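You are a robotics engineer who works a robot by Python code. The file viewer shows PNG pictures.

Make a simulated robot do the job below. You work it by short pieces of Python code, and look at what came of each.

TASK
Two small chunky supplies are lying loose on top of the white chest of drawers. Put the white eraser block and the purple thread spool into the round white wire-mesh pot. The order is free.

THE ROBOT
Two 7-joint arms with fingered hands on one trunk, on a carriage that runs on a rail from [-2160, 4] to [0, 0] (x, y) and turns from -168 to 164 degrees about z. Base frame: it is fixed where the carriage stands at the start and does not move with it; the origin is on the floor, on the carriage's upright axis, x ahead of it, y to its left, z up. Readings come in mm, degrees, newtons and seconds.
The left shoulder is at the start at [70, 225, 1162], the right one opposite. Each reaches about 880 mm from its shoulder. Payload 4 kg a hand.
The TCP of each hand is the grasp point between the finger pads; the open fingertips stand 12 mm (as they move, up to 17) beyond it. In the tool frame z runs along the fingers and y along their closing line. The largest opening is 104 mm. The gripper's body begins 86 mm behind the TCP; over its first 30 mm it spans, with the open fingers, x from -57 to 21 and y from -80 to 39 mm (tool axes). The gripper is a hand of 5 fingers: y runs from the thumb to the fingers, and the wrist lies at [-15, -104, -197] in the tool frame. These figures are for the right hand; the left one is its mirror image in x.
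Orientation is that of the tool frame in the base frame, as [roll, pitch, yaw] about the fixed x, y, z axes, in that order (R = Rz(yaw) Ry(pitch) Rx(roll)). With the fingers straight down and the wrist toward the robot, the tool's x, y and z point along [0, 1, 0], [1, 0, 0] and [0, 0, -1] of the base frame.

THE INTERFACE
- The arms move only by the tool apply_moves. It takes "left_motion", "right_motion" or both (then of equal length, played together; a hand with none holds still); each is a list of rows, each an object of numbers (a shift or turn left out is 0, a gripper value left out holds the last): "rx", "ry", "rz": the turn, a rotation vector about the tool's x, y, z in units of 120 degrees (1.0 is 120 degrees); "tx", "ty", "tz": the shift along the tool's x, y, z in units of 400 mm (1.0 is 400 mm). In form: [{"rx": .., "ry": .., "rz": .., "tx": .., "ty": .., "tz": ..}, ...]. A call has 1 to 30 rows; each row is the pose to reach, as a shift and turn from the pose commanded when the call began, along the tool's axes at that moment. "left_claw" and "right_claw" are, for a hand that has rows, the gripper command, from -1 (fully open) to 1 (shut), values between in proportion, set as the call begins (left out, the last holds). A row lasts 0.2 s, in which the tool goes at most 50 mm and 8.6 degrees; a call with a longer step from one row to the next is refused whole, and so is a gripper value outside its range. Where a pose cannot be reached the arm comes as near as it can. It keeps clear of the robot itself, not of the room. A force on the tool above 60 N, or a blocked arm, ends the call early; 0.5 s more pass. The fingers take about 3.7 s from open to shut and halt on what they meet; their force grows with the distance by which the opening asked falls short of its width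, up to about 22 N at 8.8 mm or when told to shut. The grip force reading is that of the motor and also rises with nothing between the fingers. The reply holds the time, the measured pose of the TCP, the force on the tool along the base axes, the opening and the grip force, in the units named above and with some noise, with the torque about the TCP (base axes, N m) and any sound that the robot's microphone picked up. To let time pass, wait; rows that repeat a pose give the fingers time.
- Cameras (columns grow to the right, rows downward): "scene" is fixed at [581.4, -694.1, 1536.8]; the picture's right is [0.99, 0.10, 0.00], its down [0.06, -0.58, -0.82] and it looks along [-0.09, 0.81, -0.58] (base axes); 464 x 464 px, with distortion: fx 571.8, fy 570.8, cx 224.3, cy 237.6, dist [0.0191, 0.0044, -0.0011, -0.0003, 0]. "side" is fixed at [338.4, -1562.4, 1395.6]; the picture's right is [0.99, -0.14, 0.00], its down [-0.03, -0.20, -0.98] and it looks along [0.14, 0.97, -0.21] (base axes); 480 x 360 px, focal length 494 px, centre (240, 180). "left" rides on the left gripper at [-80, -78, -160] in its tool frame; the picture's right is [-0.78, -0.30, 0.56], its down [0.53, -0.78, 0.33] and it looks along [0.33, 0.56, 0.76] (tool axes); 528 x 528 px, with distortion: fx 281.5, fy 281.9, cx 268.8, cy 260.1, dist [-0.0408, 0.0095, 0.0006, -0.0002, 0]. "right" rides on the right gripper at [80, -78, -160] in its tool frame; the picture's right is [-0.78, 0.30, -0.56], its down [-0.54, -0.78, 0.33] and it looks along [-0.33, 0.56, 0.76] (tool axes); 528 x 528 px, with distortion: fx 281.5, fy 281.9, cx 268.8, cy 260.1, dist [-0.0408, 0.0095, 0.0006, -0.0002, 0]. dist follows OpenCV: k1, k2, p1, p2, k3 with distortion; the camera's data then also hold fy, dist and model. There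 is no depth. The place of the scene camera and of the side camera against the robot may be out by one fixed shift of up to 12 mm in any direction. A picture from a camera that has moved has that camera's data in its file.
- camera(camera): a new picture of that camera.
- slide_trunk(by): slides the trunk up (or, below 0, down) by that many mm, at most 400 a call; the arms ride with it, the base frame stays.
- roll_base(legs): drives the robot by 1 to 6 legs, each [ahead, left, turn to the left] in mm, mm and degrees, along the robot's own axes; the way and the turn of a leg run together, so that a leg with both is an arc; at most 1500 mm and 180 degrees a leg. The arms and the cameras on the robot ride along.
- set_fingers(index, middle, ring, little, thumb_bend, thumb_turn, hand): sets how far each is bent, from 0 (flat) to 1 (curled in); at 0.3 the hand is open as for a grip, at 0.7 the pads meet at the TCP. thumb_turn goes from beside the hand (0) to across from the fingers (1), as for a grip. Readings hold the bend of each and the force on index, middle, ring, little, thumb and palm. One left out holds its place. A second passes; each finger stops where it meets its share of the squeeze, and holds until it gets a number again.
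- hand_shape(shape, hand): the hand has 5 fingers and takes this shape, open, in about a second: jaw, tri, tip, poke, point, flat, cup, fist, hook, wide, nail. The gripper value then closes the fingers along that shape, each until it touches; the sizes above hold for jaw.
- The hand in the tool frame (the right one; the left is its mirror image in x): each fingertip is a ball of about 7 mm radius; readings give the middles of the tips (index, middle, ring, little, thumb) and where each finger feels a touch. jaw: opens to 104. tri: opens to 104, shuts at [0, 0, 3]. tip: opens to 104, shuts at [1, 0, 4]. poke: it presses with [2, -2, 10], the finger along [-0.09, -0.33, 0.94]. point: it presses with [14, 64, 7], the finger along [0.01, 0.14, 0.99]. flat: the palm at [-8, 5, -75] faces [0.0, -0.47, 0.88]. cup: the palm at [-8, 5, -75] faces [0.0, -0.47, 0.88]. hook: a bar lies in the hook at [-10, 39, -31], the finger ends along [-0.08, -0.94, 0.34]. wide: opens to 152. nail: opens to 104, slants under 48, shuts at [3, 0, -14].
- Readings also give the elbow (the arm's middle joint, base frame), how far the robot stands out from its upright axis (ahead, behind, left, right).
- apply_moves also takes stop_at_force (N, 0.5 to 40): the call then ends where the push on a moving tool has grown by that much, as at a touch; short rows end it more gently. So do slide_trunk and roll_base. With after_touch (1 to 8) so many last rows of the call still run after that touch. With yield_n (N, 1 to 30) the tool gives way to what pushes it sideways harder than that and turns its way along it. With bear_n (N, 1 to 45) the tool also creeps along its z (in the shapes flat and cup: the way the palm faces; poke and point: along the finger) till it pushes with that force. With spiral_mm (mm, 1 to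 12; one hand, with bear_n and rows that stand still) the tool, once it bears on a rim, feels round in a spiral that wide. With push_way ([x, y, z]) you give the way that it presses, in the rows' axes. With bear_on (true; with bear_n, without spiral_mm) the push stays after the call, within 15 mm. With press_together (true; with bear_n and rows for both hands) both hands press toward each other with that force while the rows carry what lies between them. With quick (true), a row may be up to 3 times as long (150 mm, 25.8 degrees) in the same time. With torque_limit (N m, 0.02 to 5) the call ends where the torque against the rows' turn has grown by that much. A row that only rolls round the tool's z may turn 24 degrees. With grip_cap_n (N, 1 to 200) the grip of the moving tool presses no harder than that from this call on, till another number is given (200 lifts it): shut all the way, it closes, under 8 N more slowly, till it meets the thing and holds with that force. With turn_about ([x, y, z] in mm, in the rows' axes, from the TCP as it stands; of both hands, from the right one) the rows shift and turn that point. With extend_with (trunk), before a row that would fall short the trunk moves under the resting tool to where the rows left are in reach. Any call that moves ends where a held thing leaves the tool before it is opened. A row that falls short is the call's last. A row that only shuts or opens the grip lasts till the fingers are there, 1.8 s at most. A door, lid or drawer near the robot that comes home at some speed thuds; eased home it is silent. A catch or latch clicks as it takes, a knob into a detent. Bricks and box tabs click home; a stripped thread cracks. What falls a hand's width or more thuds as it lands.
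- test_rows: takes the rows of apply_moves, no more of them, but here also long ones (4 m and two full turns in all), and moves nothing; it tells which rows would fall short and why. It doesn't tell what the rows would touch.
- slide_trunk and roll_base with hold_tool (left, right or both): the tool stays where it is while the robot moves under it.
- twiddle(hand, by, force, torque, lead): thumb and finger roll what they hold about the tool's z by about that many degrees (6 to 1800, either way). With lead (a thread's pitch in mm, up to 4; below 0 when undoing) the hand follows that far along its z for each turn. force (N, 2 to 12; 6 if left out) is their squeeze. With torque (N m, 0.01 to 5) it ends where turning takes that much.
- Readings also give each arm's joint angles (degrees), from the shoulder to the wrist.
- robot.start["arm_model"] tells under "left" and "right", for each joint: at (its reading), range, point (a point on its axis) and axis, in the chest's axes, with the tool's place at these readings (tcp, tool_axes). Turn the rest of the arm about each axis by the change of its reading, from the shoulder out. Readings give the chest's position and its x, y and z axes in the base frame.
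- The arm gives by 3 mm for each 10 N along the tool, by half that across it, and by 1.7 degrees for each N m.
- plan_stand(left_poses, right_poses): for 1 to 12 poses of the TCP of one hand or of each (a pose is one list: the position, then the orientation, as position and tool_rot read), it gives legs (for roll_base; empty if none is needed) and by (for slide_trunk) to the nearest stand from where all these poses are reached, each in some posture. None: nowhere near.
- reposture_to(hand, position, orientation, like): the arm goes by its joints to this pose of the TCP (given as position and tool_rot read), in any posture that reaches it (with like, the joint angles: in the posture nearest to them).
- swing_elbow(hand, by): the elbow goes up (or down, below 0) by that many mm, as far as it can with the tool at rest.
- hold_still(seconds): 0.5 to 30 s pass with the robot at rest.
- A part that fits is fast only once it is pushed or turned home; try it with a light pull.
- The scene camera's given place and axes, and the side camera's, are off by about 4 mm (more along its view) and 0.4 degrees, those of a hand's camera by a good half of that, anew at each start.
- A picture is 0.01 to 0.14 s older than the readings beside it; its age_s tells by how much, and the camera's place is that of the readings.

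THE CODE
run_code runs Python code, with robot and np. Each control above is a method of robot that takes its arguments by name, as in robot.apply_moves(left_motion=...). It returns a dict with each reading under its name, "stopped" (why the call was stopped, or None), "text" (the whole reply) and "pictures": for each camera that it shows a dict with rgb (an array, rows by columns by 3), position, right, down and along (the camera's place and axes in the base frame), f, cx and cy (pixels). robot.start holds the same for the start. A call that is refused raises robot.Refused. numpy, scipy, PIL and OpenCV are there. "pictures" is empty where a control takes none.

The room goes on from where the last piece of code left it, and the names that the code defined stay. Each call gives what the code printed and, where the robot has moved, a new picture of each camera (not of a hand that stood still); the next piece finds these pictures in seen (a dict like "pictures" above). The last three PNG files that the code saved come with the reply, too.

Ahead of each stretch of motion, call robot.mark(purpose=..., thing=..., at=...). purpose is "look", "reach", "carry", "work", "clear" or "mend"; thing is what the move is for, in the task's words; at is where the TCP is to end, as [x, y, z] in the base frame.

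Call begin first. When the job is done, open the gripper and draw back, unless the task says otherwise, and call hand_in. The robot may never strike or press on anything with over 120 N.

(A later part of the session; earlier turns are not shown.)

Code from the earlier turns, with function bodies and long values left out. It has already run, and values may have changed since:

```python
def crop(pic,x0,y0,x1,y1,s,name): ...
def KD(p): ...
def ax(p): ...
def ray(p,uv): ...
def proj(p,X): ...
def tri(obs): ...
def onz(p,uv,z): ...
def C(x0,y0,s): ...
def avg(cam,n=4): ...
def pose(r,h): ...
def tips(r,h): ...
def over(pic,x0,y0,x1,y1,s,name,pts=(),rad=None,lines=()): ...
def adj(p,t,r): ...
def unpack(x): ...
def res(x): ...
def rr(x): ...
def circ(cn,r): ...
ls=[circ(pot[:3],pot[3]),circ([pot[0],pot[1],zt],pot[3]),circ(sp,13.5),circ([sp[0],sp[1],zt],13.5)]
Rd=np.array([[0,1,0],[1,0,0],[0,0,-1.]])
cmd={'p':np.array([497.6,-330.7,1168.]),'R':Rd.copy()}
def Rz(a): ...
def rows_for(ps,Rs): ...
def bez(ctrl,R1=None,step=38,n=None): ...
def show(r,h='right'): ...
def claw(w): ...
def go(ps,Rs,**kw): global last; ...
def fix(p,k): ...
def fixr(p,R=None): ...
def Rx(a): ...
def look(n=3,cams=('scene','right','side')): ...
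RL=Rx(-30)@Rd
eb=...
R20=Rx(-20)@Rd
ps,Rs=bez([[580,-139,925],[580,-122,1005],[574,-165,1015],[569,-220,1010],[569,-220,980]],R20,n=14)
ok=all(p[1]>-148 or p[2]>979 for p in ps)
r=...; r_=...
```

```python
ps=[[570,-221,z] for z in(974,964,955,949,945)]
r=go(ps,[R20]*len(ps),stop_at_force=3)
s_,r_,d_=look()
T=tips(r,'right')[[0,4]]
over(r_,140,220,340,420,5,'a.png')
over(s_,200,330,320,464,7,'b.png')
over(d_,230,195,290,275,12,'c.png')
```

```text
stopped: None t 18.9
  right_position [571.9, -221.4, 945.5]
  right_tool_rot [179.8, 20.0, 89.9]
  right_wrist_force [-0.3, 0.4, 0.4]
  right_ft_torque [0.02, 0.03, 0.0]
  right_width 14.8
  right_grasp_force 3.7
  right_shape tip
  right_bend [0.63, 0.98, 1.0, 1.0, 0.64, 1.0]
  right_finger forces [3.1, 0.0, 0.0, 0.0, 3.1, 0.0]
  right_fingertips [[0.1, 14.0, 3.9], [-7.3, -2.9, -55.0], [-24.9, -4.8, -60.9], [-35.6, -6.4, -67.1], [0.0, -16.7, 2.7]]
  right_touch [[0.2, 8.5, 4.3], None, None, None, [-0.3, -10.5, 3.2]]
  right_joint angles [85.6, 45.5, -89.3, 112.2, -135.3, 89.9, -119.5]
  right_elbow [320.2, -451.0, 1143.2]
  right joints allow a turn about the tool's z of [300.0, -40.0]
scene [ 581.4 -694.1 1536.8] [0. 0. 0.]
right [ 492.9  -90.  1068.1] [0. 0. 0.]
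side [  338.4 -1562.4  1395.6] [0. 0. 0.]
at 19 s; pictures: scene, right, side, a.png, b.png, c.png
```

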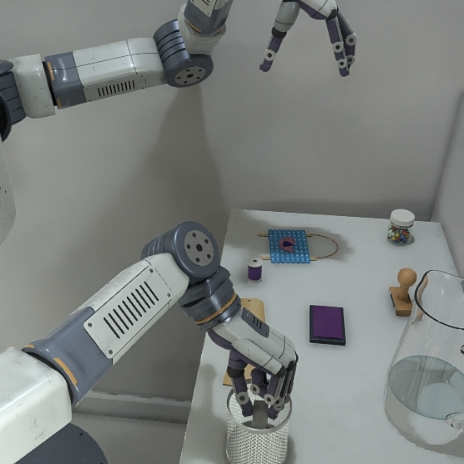

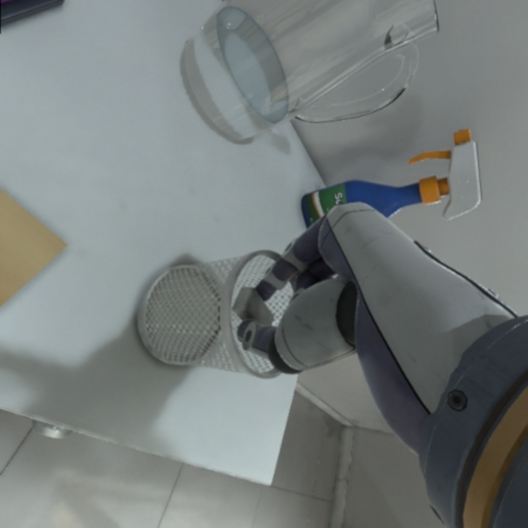

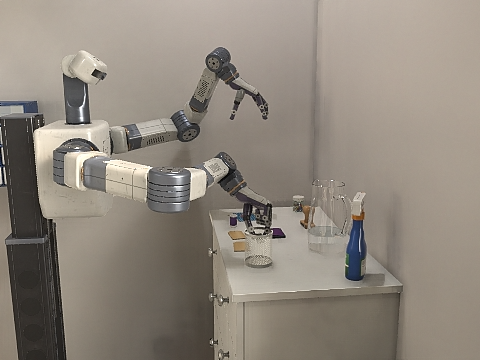

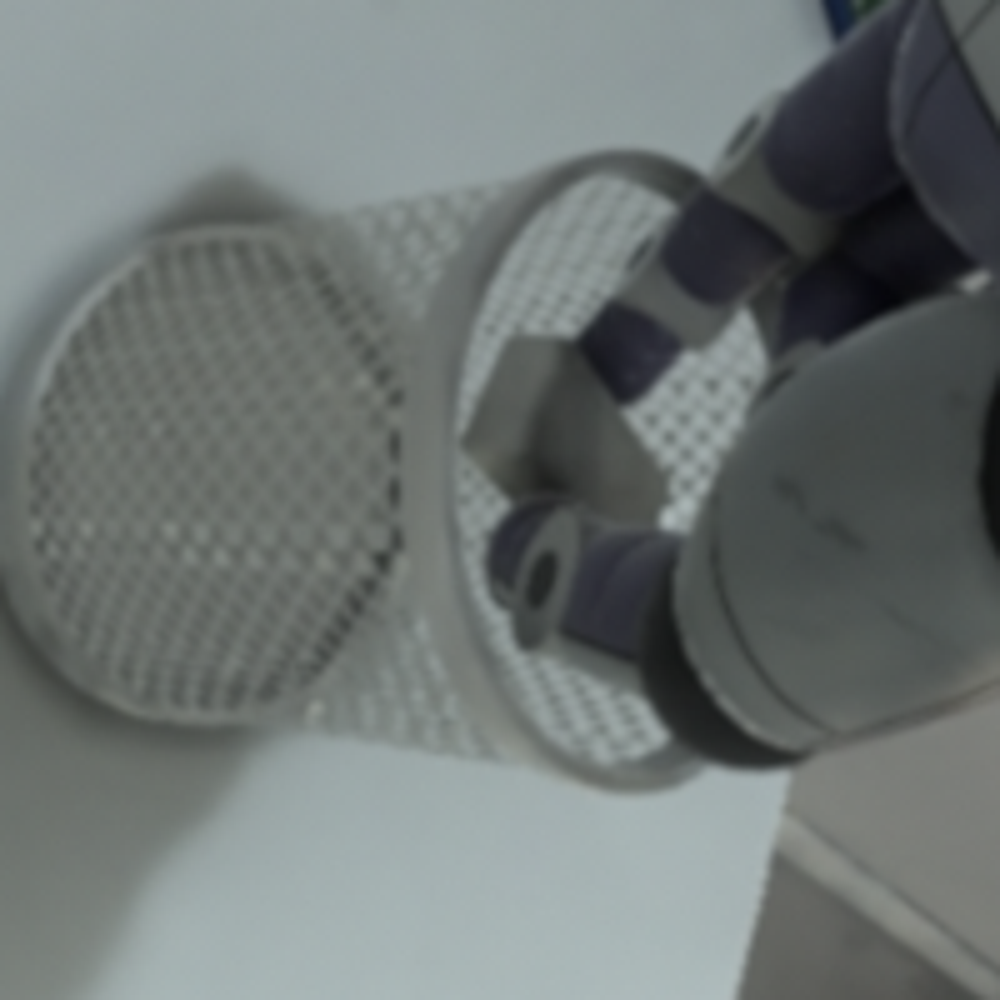

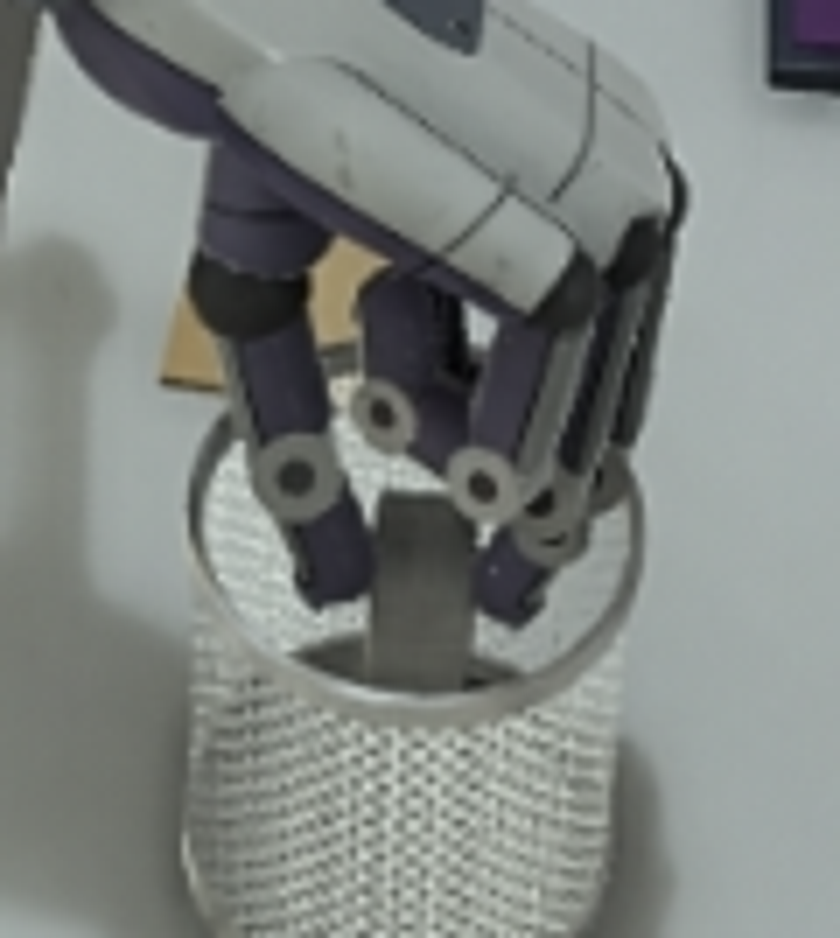

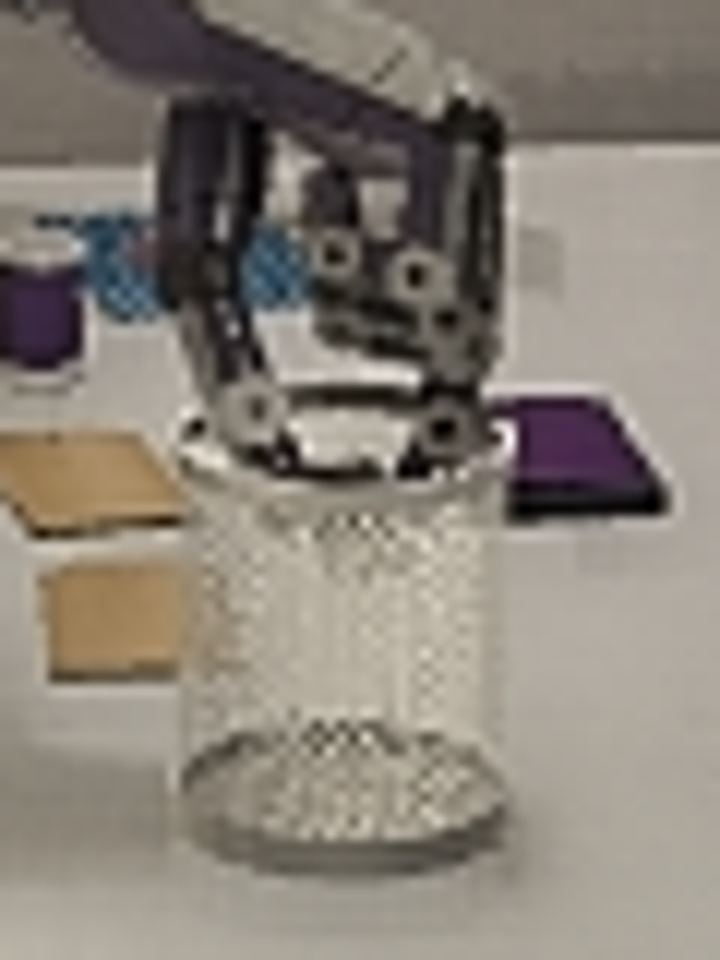

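```python
robot.mark(purpose='clear',thing='white eraser block',at=[570,-221,945])
r=go([cmd['p']],[R20],right_claw=claw(24))
print([l for l in r['text'].split('\n') if not l.startswith(('left','right'))])
s_,r_,d_=look()
l_=fix(avg('left',3),'lc')
over(r_,120,220,340,420,5,'a.png')
over(s_,200,230,340,464,5,'b.png',lines=ls)
over(l_,380,330,480,430,6,'c.png',lines=ls[2:])
```

```text
stopped: None t 20.4
  right_position [570.3, -219.8, 946.5]
  right_tool_rot [179.8, 20.0, 89.9]
  right_wrist_force [-0.5, -0.2, 1.5]
  right_mean force [-0.11, 0.12, 0.84]
  right_ft_torque [0.03, 0.0, -0.03]
  right_width 25.0
  right_grasp_force 0.0
  right_shape tip
  right_bend [0.62, 0.97, 0.99, 1.0, 0.61, 1.0]
  right_finger forces [5.2, 0.0, 0.0, 0.0, 4.4, 0.0]
  right_fingertips [[0.3, 17.8, 3.1], [-8.2, -3.1, -54.0], [-24.0, -6.3, -60.4], [-35.6, -6.4, -67.1], [0.2, -16.8, 1.7]]
  right_touch [[2.8, 34.3, -16.1], None, None, None, [3.6, -34.2, -13.3]]
  right_joint angles [85.6, 45.5, -89.3, 112.3, -135.3, 89.9, -119.5]
  right_elbow [320.2, -451.0, 1143.2]
  right joints allow a turn about the tool's z of [300.0, -40.0]
['t: 20.4', 'trunk travel left (down, up): [-657.0, 283.0]', 'robot x, y, heading: [-1.0, -3.3, -0.1]', 'stands out: [676.0, 2381.0, 441.0, 517.0]', 'chest position: [-1.0, 1.5, 1162.3]', 'chest axes: [[1.0, 0.0, 0.0003], [0.0, 1.0, -0.0001], [-0.0003, 0.0001, 1.0]]']
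scene [ 581.4 -694.1 1536.8] [0. 0. 0.]
right [ 494.   -89.2 1069.8] [0. 0. 0.]
side [  338.4 -1562.4  1395.6] [0. 0. 0.]
left [ 524.4   93.  1410. ] [0. 0. 0.]
at 20 s; pictures: scene, right, side, a.png, b.png, c.png
```

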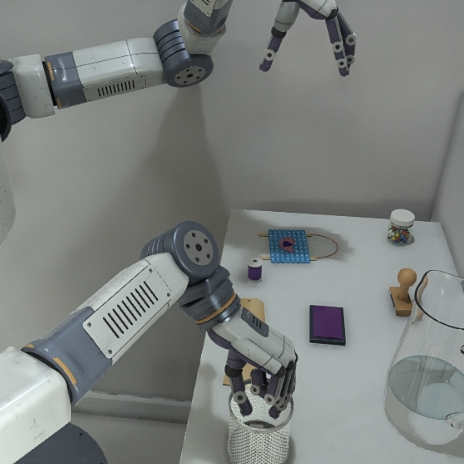

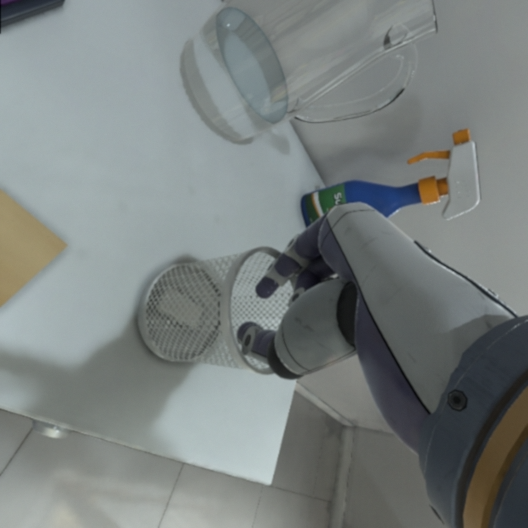

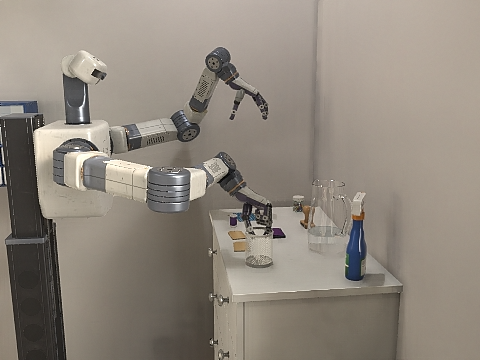

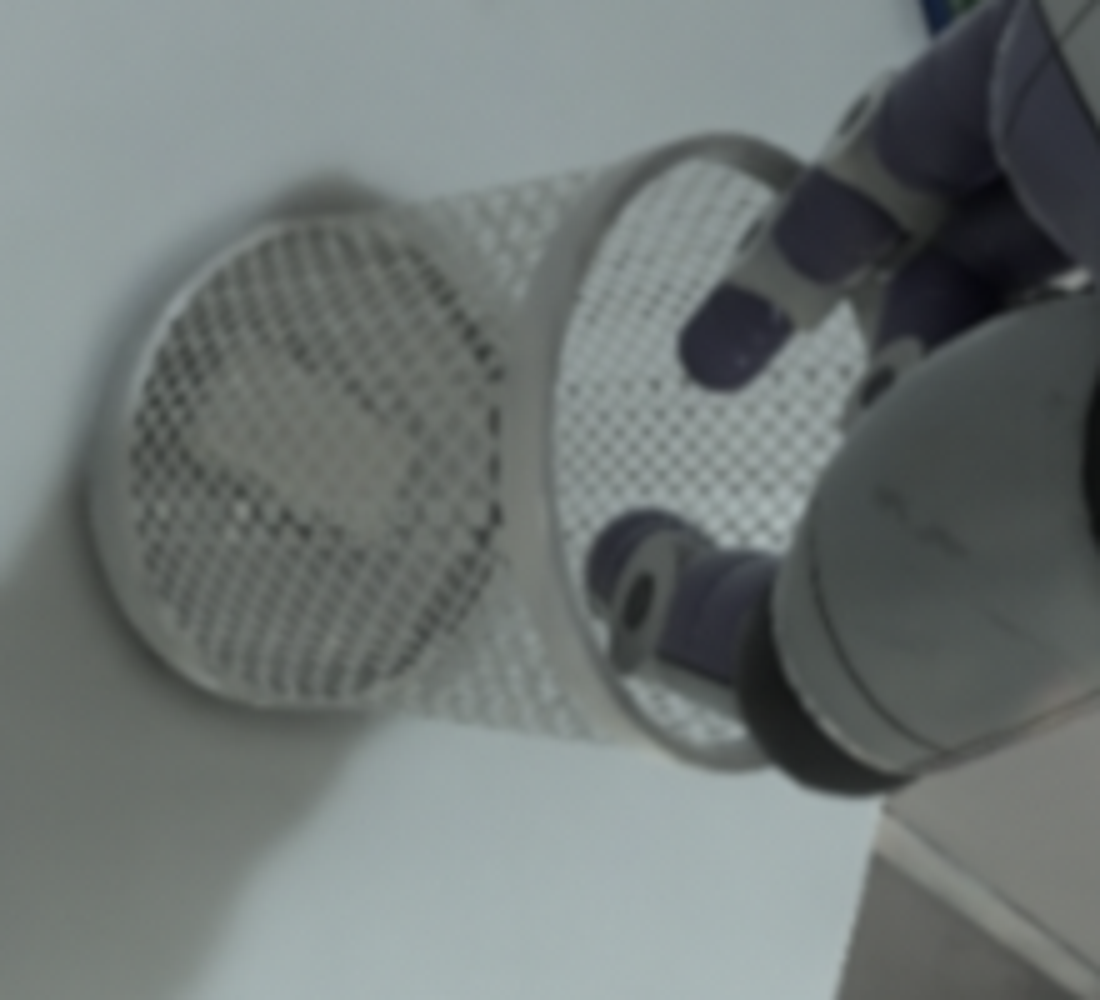

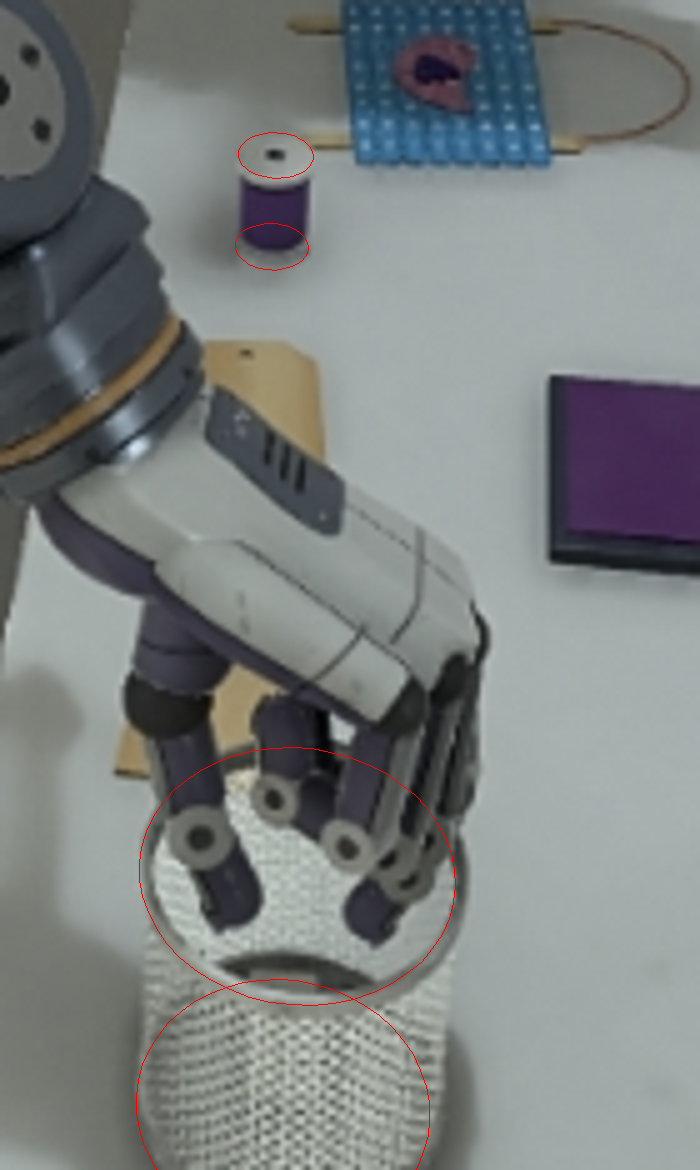

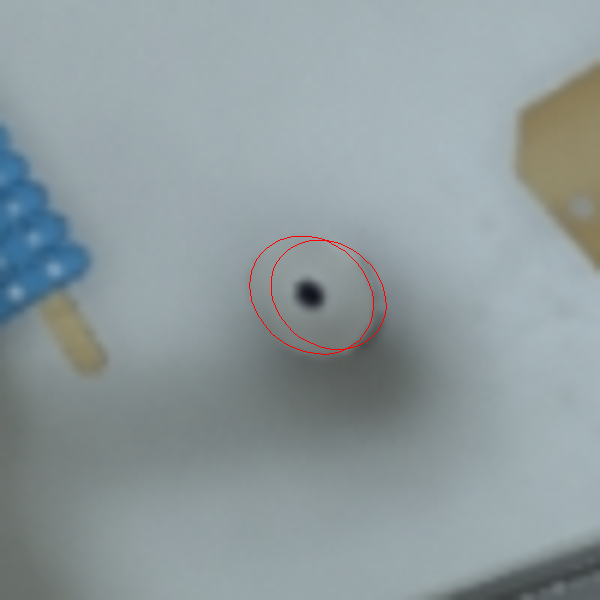

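```python
robot.mark(purpose='clear',thing='white eraser block',at=[570,-218,985])
ps=[cmd['p'].copy()]+[[570,y,z] for y,z in((-221,949),(-220.5,958),(-219.5,972),(-218,985))]
r=go(ps,[R20]*len(ps),right_claw=claw(15))
s_,r_,d_=look()
over(r_,100,220,320,420,5,'a.png',lines=ls[:2])
over(s_,200,330,320,464,7,'b.png',lines=ls[:1])
for R in (Rd,Rx(-10)@Rd,Rz(20)@Rd):
    print(robot.test_rows(right_motion=rows_for([[555,-40,1000],[541,138,930],[541,138,895],[541,138,950],[555,-40,1010],[571,-221,1010],[571,-221,958]],[R]*7))['text'])
```

```text
stopped: None t 22.2
  right_position [571.0, -217.4, 985.2]
  right_tool_rot [179.8, 20.0, 89.9]
  right_wrist_force [-0.7, -0.1, -0.5]
  right_ft_torque [-0.02, 0.01, -0.02]
  right_width 14.6
  right_grasp_force 0.0
  right_shape tip
  right_bend [0.64, 0.93, 0.95, 0.96, 0.65, 1.0]
  right_finger forces [0.0, 0.1, 0.0, 0.0, 0.0, 0.0]
  right_fingertips [[0.3, 14.0, 4.3], [-8.2, -3.1, -47.0], [-25.1, -7.4, -56.3], [-36.8, -9.0, -61.6], [0.0, -15.9, 3.2]]
  right_joint angles [89.3, 45.0, -86.9, 112.5, -131.1, 93.1, -121.5]
  right_elbow [323.5, -448.8, 1160.4]
  right joints allow a turn about the tool's z of [300.0, -40.0]
scene [ 581.4 -694.1 1536.8] [0. 0. 0.]
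right [ 492.7  -85.5 1107.2] [0. 0. 0.]
side [  338.4 -1562.4  1395.6] [0. 0. 0.]
every row is in reach
right fingertips at the last pose, as now bent (base frame): [[586.0, -221.0, 954.0], [568.0, -229.0, 1005.0], [565.0, -246.0, 1014.0], [564.0, -257.0, 1020.0], [557.0, -221.0, 955.0]]
every row is in reach
right fingertips at the last pose, as now bent (base frame): [[586.0, -221.0, 954.0], [568.0, -221.0, 1006.0], [565.0, -236.0, 1018.0], [564.0, -246.0, 1026.0], [557.0, -221.0, 955.0]]
every row is in reach
right fingertips at the last pose, as now bent (base frame): [[585.0, -216.0, 954.0], [571.0, -230.0, 1005.0], [574.0, -247.0, 1014.0], [577.0, -257.0, 1020.0], [558.0, -226.0, 955.0]]
at 22 s; pictures: scene, right, side, a.png, b.png
```

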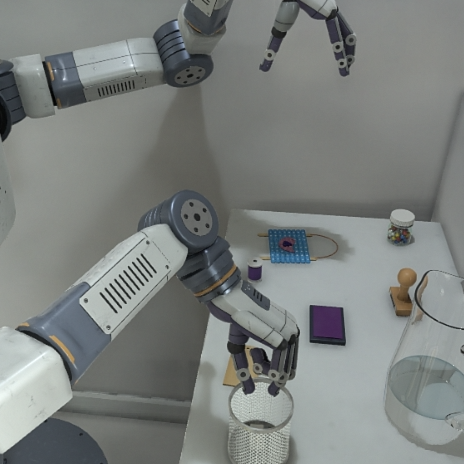

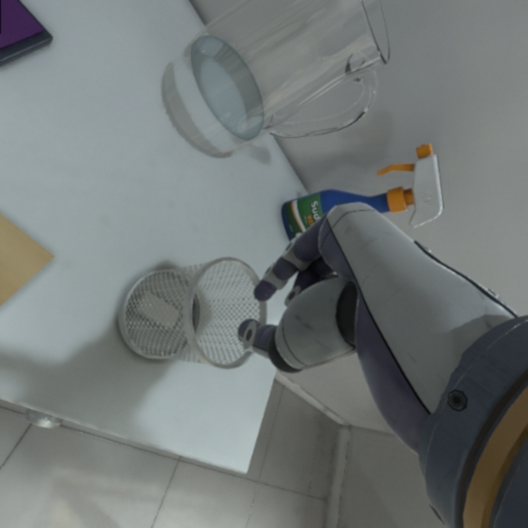

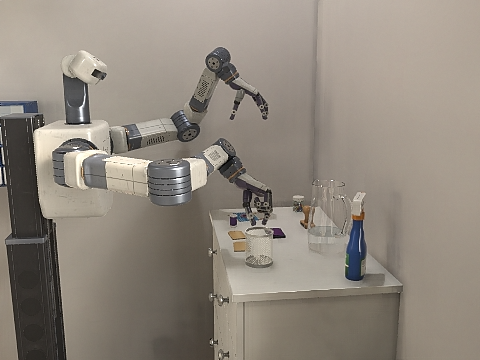

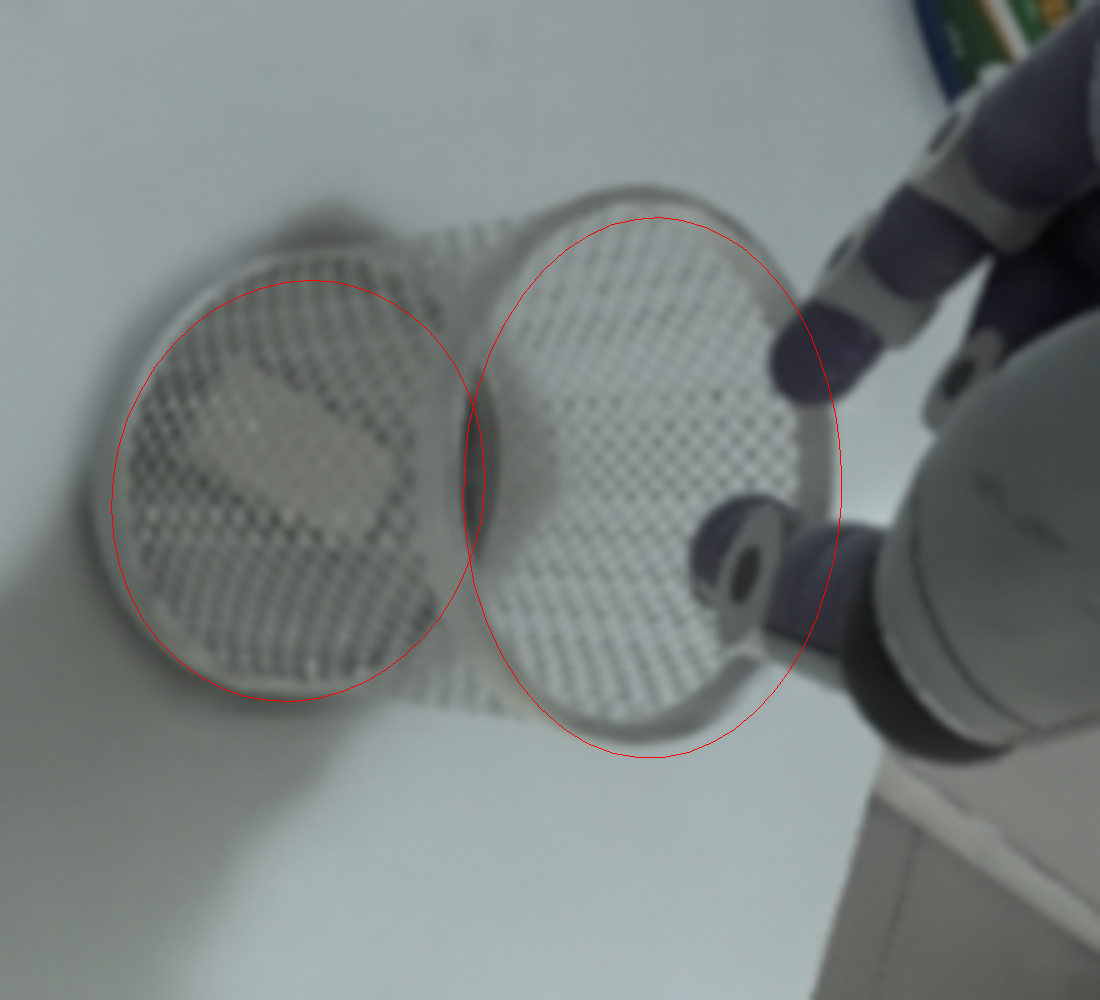

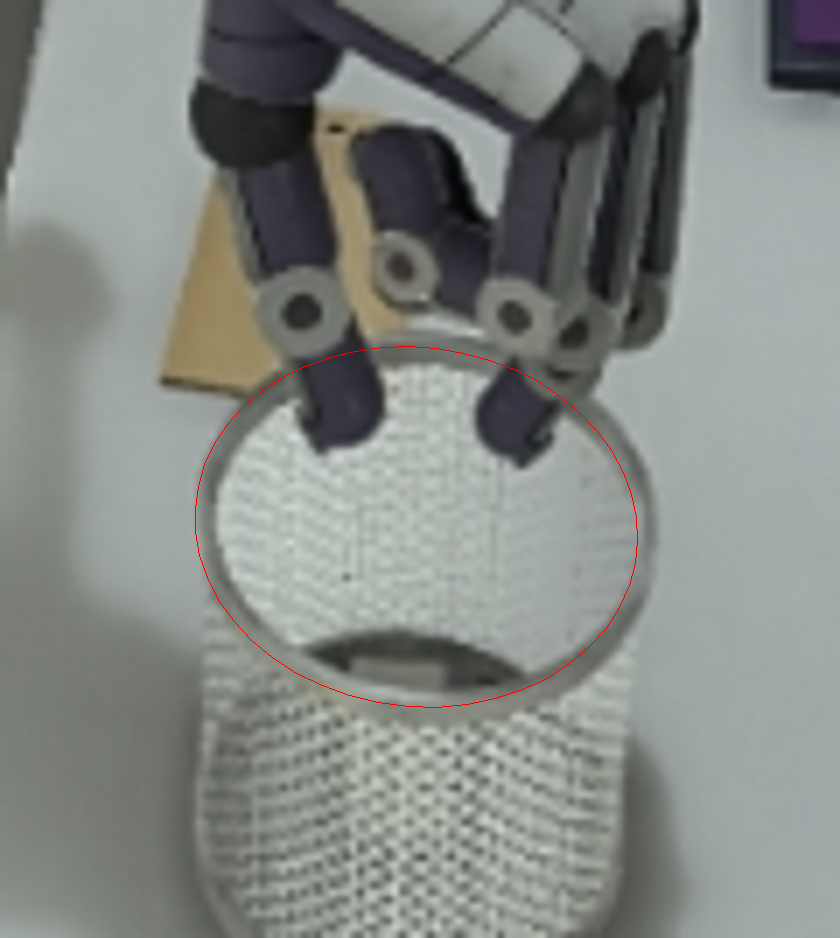

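```python
robot.mark(purpose='reach',thing='purple thread spool',at=[541,138,897])
r=go(*bez([[560,-90,1005],[541,138,1010],[541,138,926]],Rd,step=44),right_claw=claw(48))
print(tips(r,'right').round(1))
s_,r_,d_=look()
T=tips(r,'right')[[0,4]]
over(r_,150,220,350,420,5,'a.png',list(T),7,lines=ls[2:])
over(s_,210,190,310,300,8,'b.png',T,7,lines=ls[2:])
over(d_,205,180,265,240,12,'c.png',T,7,lines=ls[2:])
```

```text
stopped: None t 25.4
  right_position [542.7, 139.3, 926.7]
  right_tool_rot [-180.0, 0.1, 90.0]
  right_wrist_force [-1.0, -0.2, -0.5]
  right_ft_torque [-0.01, 0.01, -0.03]
  right_width 47.8
  right_grasp_force 0.0
  right_shape tip
  right_bend [0.51, 0.93, 0.95, 0.96, 0.52, 1.0]
  right_finger forces [0.1, 0.0, 0.1, 0.0, 0.1, 0.0]
  right_fingertips [[-0.5, 31.4, 4.2], [-8.2, -3.1, -47.0], [-25.1, -7.4, -56.3], [-36.8, -9.0, -61.6], [-0.3, -31.6, 3.0]]
  right_joint angles [83.3, -1.8, -89.2, 86.4, -133.7, 89.5, -92.1]
  right_elbow [406.6, -196.9, 1122.9]
  right joints allow a turn about the tool's z of [60.0, -60.0]
[[574.1 138.8 922.5]
 [539.6 131.2 973.7]
 [535.3 114.3 983. ]
 [533.7 102.6 988.4]
 [511.1 139.  923.7]]
scene [ 581.4 -694.1 1536.8] [0. 0. 0.]
right [ 463.3  221.9 1086.8] [0. 0. 0.]
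side [  338.4 -1562.4  1395.6] [0. 0. 0.]
at 25 s; pictures: scene, right, side, a.png, b.png, c.png
```

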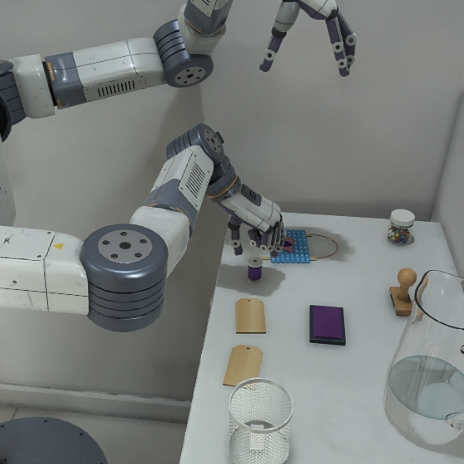

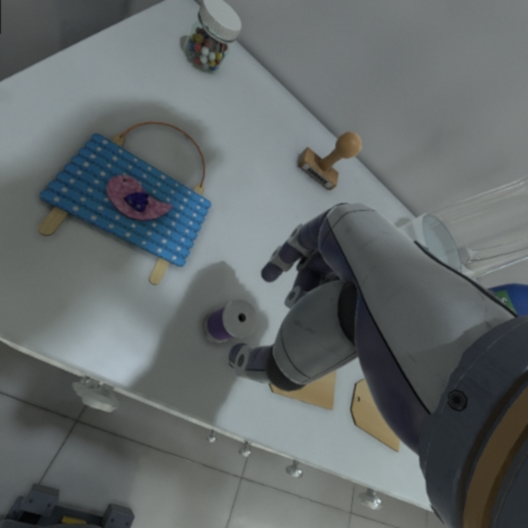

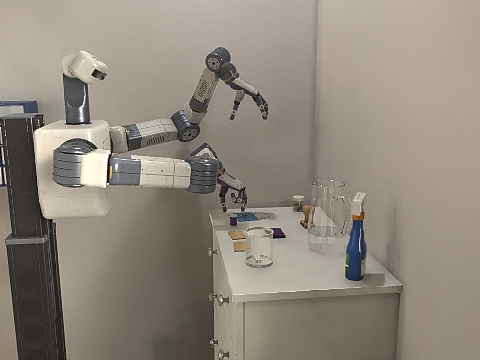

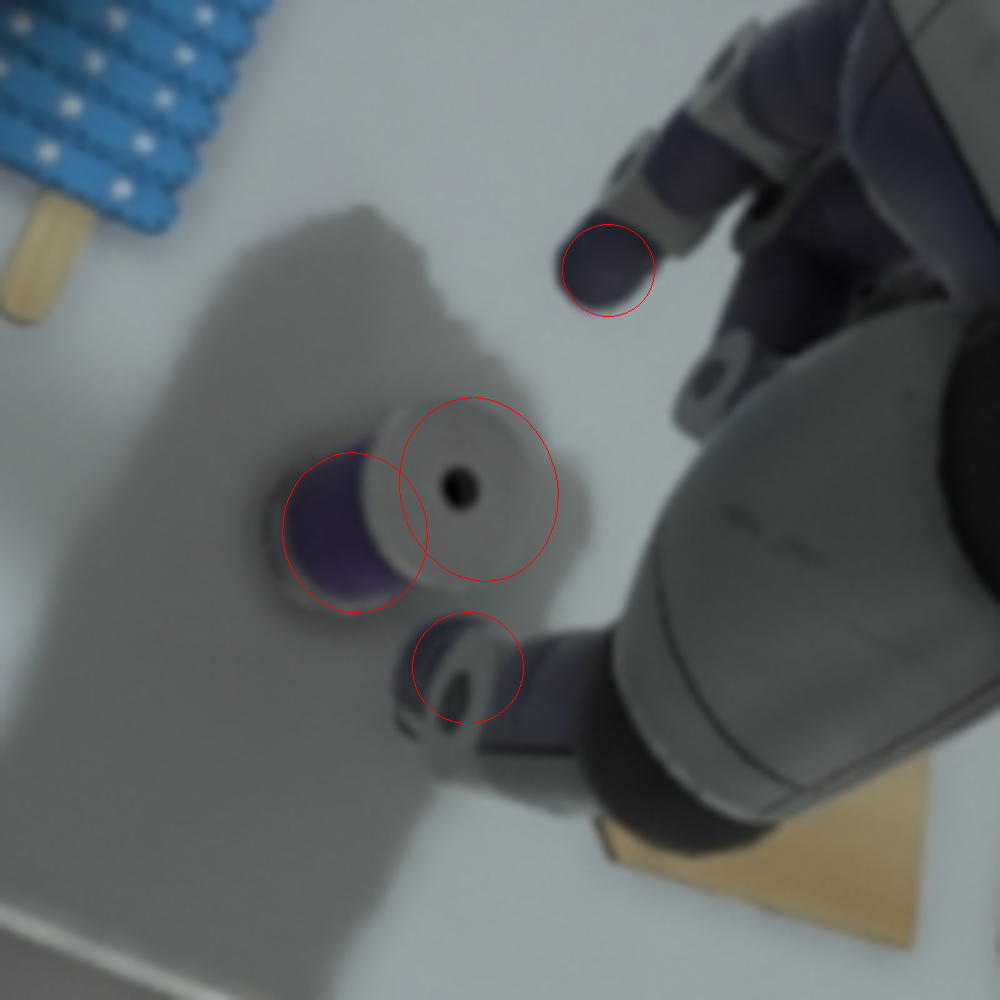

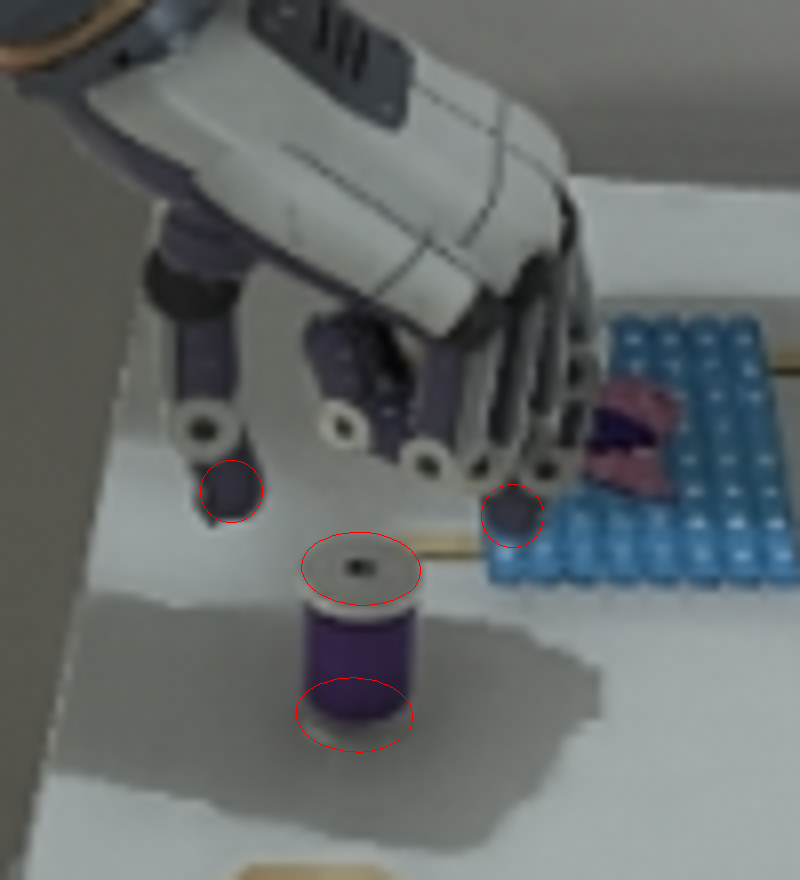

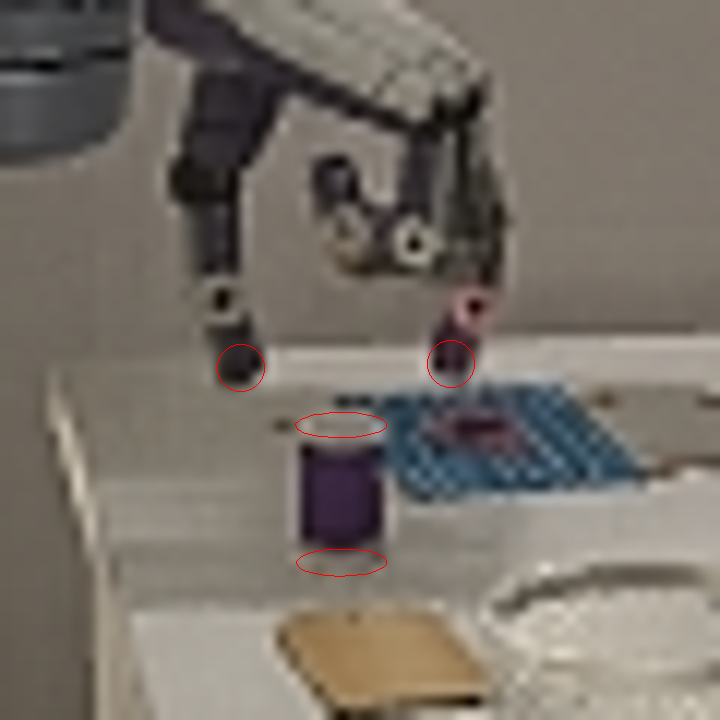

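```python
r=go(*bez([[540,137.7,896]],n=4))
print(tips(r,'right').round(1))
s_,r_,d_=look()
T=tips(r,'right')[[0,4]]
over(r_,150,220,350,420,5,'a.png',list(T),7,lines=ls[2:])
over(s_,210,200,310,300,8,'b.png',T,7,lines=ls[2:])
```

```text
stopped: None t 26.5
  right_position [540.6, 138.3, 897.3]
  right_tool_rot [-179.9, 0.1, 90.0]
  right_wrist_force [-0.6, 0.2, 0.6]
  right_ft_torque [-0.01, 0.04, -0.02]
  right_width 47.8
  right_grasp_force 0.0
  right_shape tip
  right_bend [0.51, 0.93, 0.95, 0.96, 0.52, 1.0]
  right_finger forces [0.1, 0.1, 0.0, 0.1, 0.0, 0.1]
  right_fingertips [[-0.5, 31.4, 4.2], [-8.2, -3.1, -47.0], [-25.1, -7.4, -56.3], [-36.8, -9.0, -61.6], [-0.3, -31.6, 3.0]]
  right_joint angles [81.0, -1.6, -91.6, 86.0, -135.9, 87.2, -90.6]
  right_elbow [402.4, -194.2, 1106.8]
  right joints allow a turn about the tool's z of [50.0, -60.0]
[[572.  137.8 893. ]
 [537.6 130.2 944.3]
 [533.3 113.3 953.7]
 [531.7 101.6 959. ]
 [509.  138.  894.4]]
scene [ 581.4 -694.1 1536.8] [0. 0. 0.]
right [ 462.7  220.  1057.1] [0. 0. 0.]
side [  338.4 -1562.4  1395.6] [0. 0. 0.]
at 27 s; pictures: scene, right, side, a.png, b.png
```

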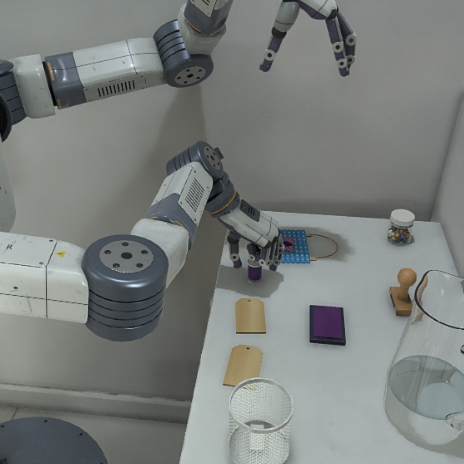

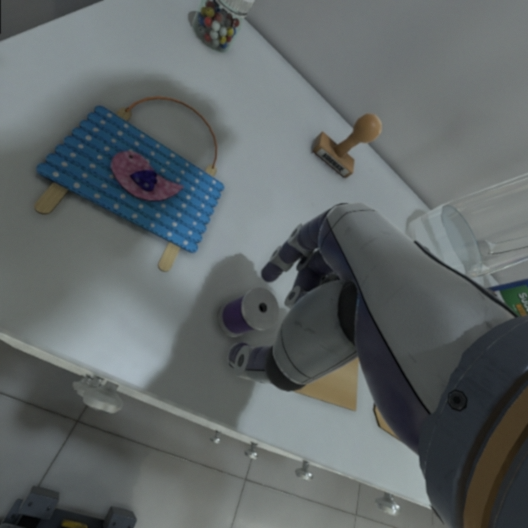

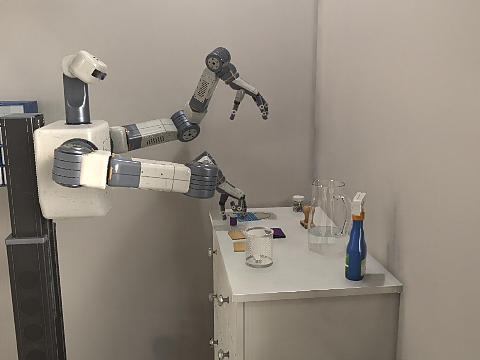

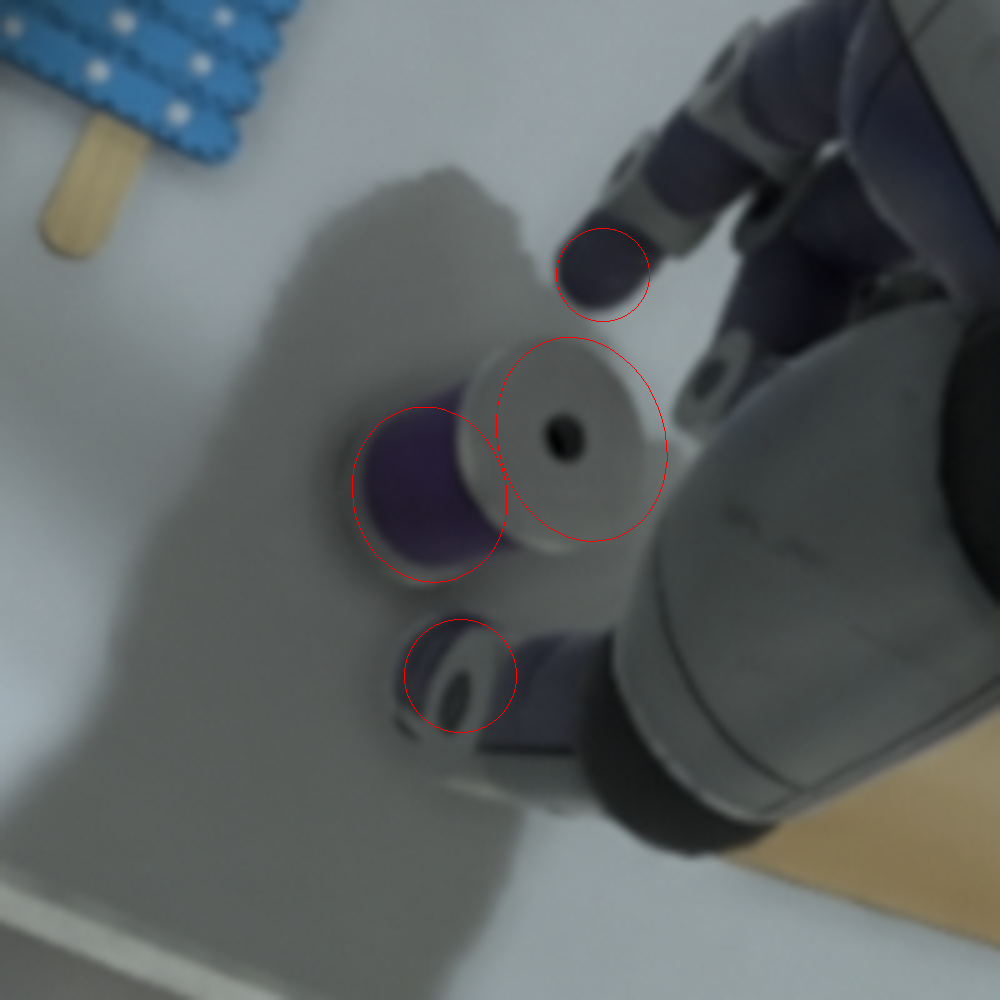

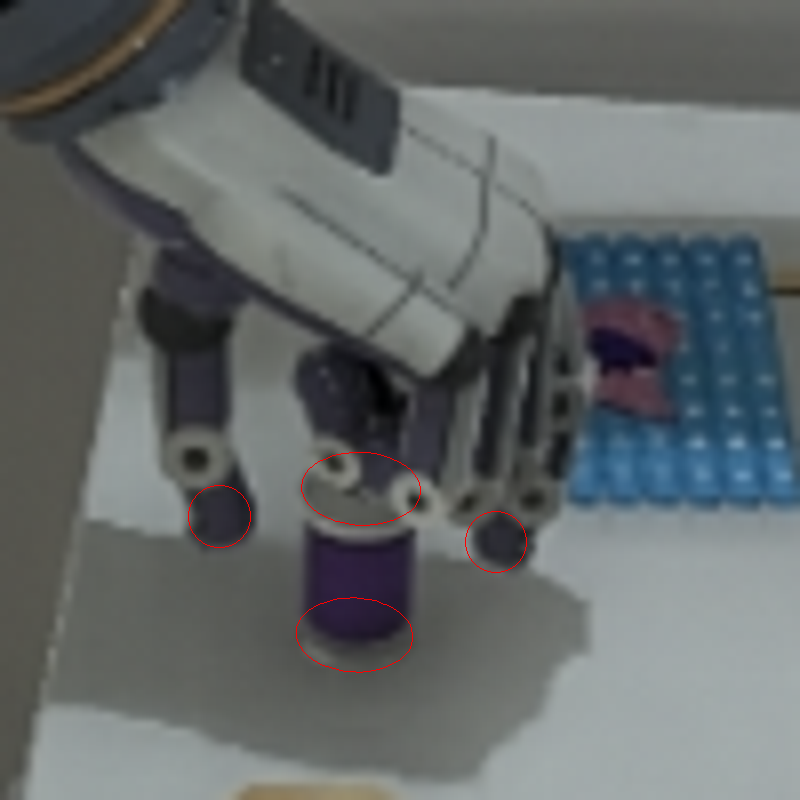

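```python
p=cmd['p']+[0.3,1,-1]
r=go([p,p],[Rd,Rd],right_claw=1,grip_cap_n=9)
s_,r_,d_=look()
T=tips(r,'right')[[0,4]]
over(r_,150,220,350,420,5,'a.png',list(T),7,lines=ls[2:])
over(d_,205,180,265,240,12,'c.png')
```

```text
stopped: None t 27.4
  right_position [541.5, 138.9, 895.5]
  right_tool_rot [-179.9, 0.1, 90.0]
  right_wrist_force [-0.5, -0.2, 0.1]
  right_ft_torque [0.01, -0.01, -0.02]
  right_width 27.6
  right_grasp_force 0.1
  right_shape tip
  right_bend [0.59, 0.93, 0.95, 0.96, 0.6, 1.0]
  right_finger forces [0.0, 0.0, 0.0, 0.0, 0.0, 0.1]
  right_fingertips [[-0.1, 21.8, 4.1], [-8.2, -3.1, -47.0], [-25.1, -7.4, -56.3], [-36.8, -9.0, -61.6], [-0.3, -21.6, 2.9]]
  right_joint angles [80.9, -1.8, -91.8, 85.8, -136.0, 87.1, -90.6]
  right_elbow [402.4, -194.2, 1106.8]
  right joints allow a turn about the tool's z of [50.0, -60.0]
scene [ 581.4 -694.1 1536.8] [0. 0. 0.]
right [ 464.5  220.3 1055.6] [0. 0. 0.]
side [  338.4 -1562.4  1395.6] [0. 0. 0.]
at 28 s; pictures: scene, right, side, a.png, c.png
```

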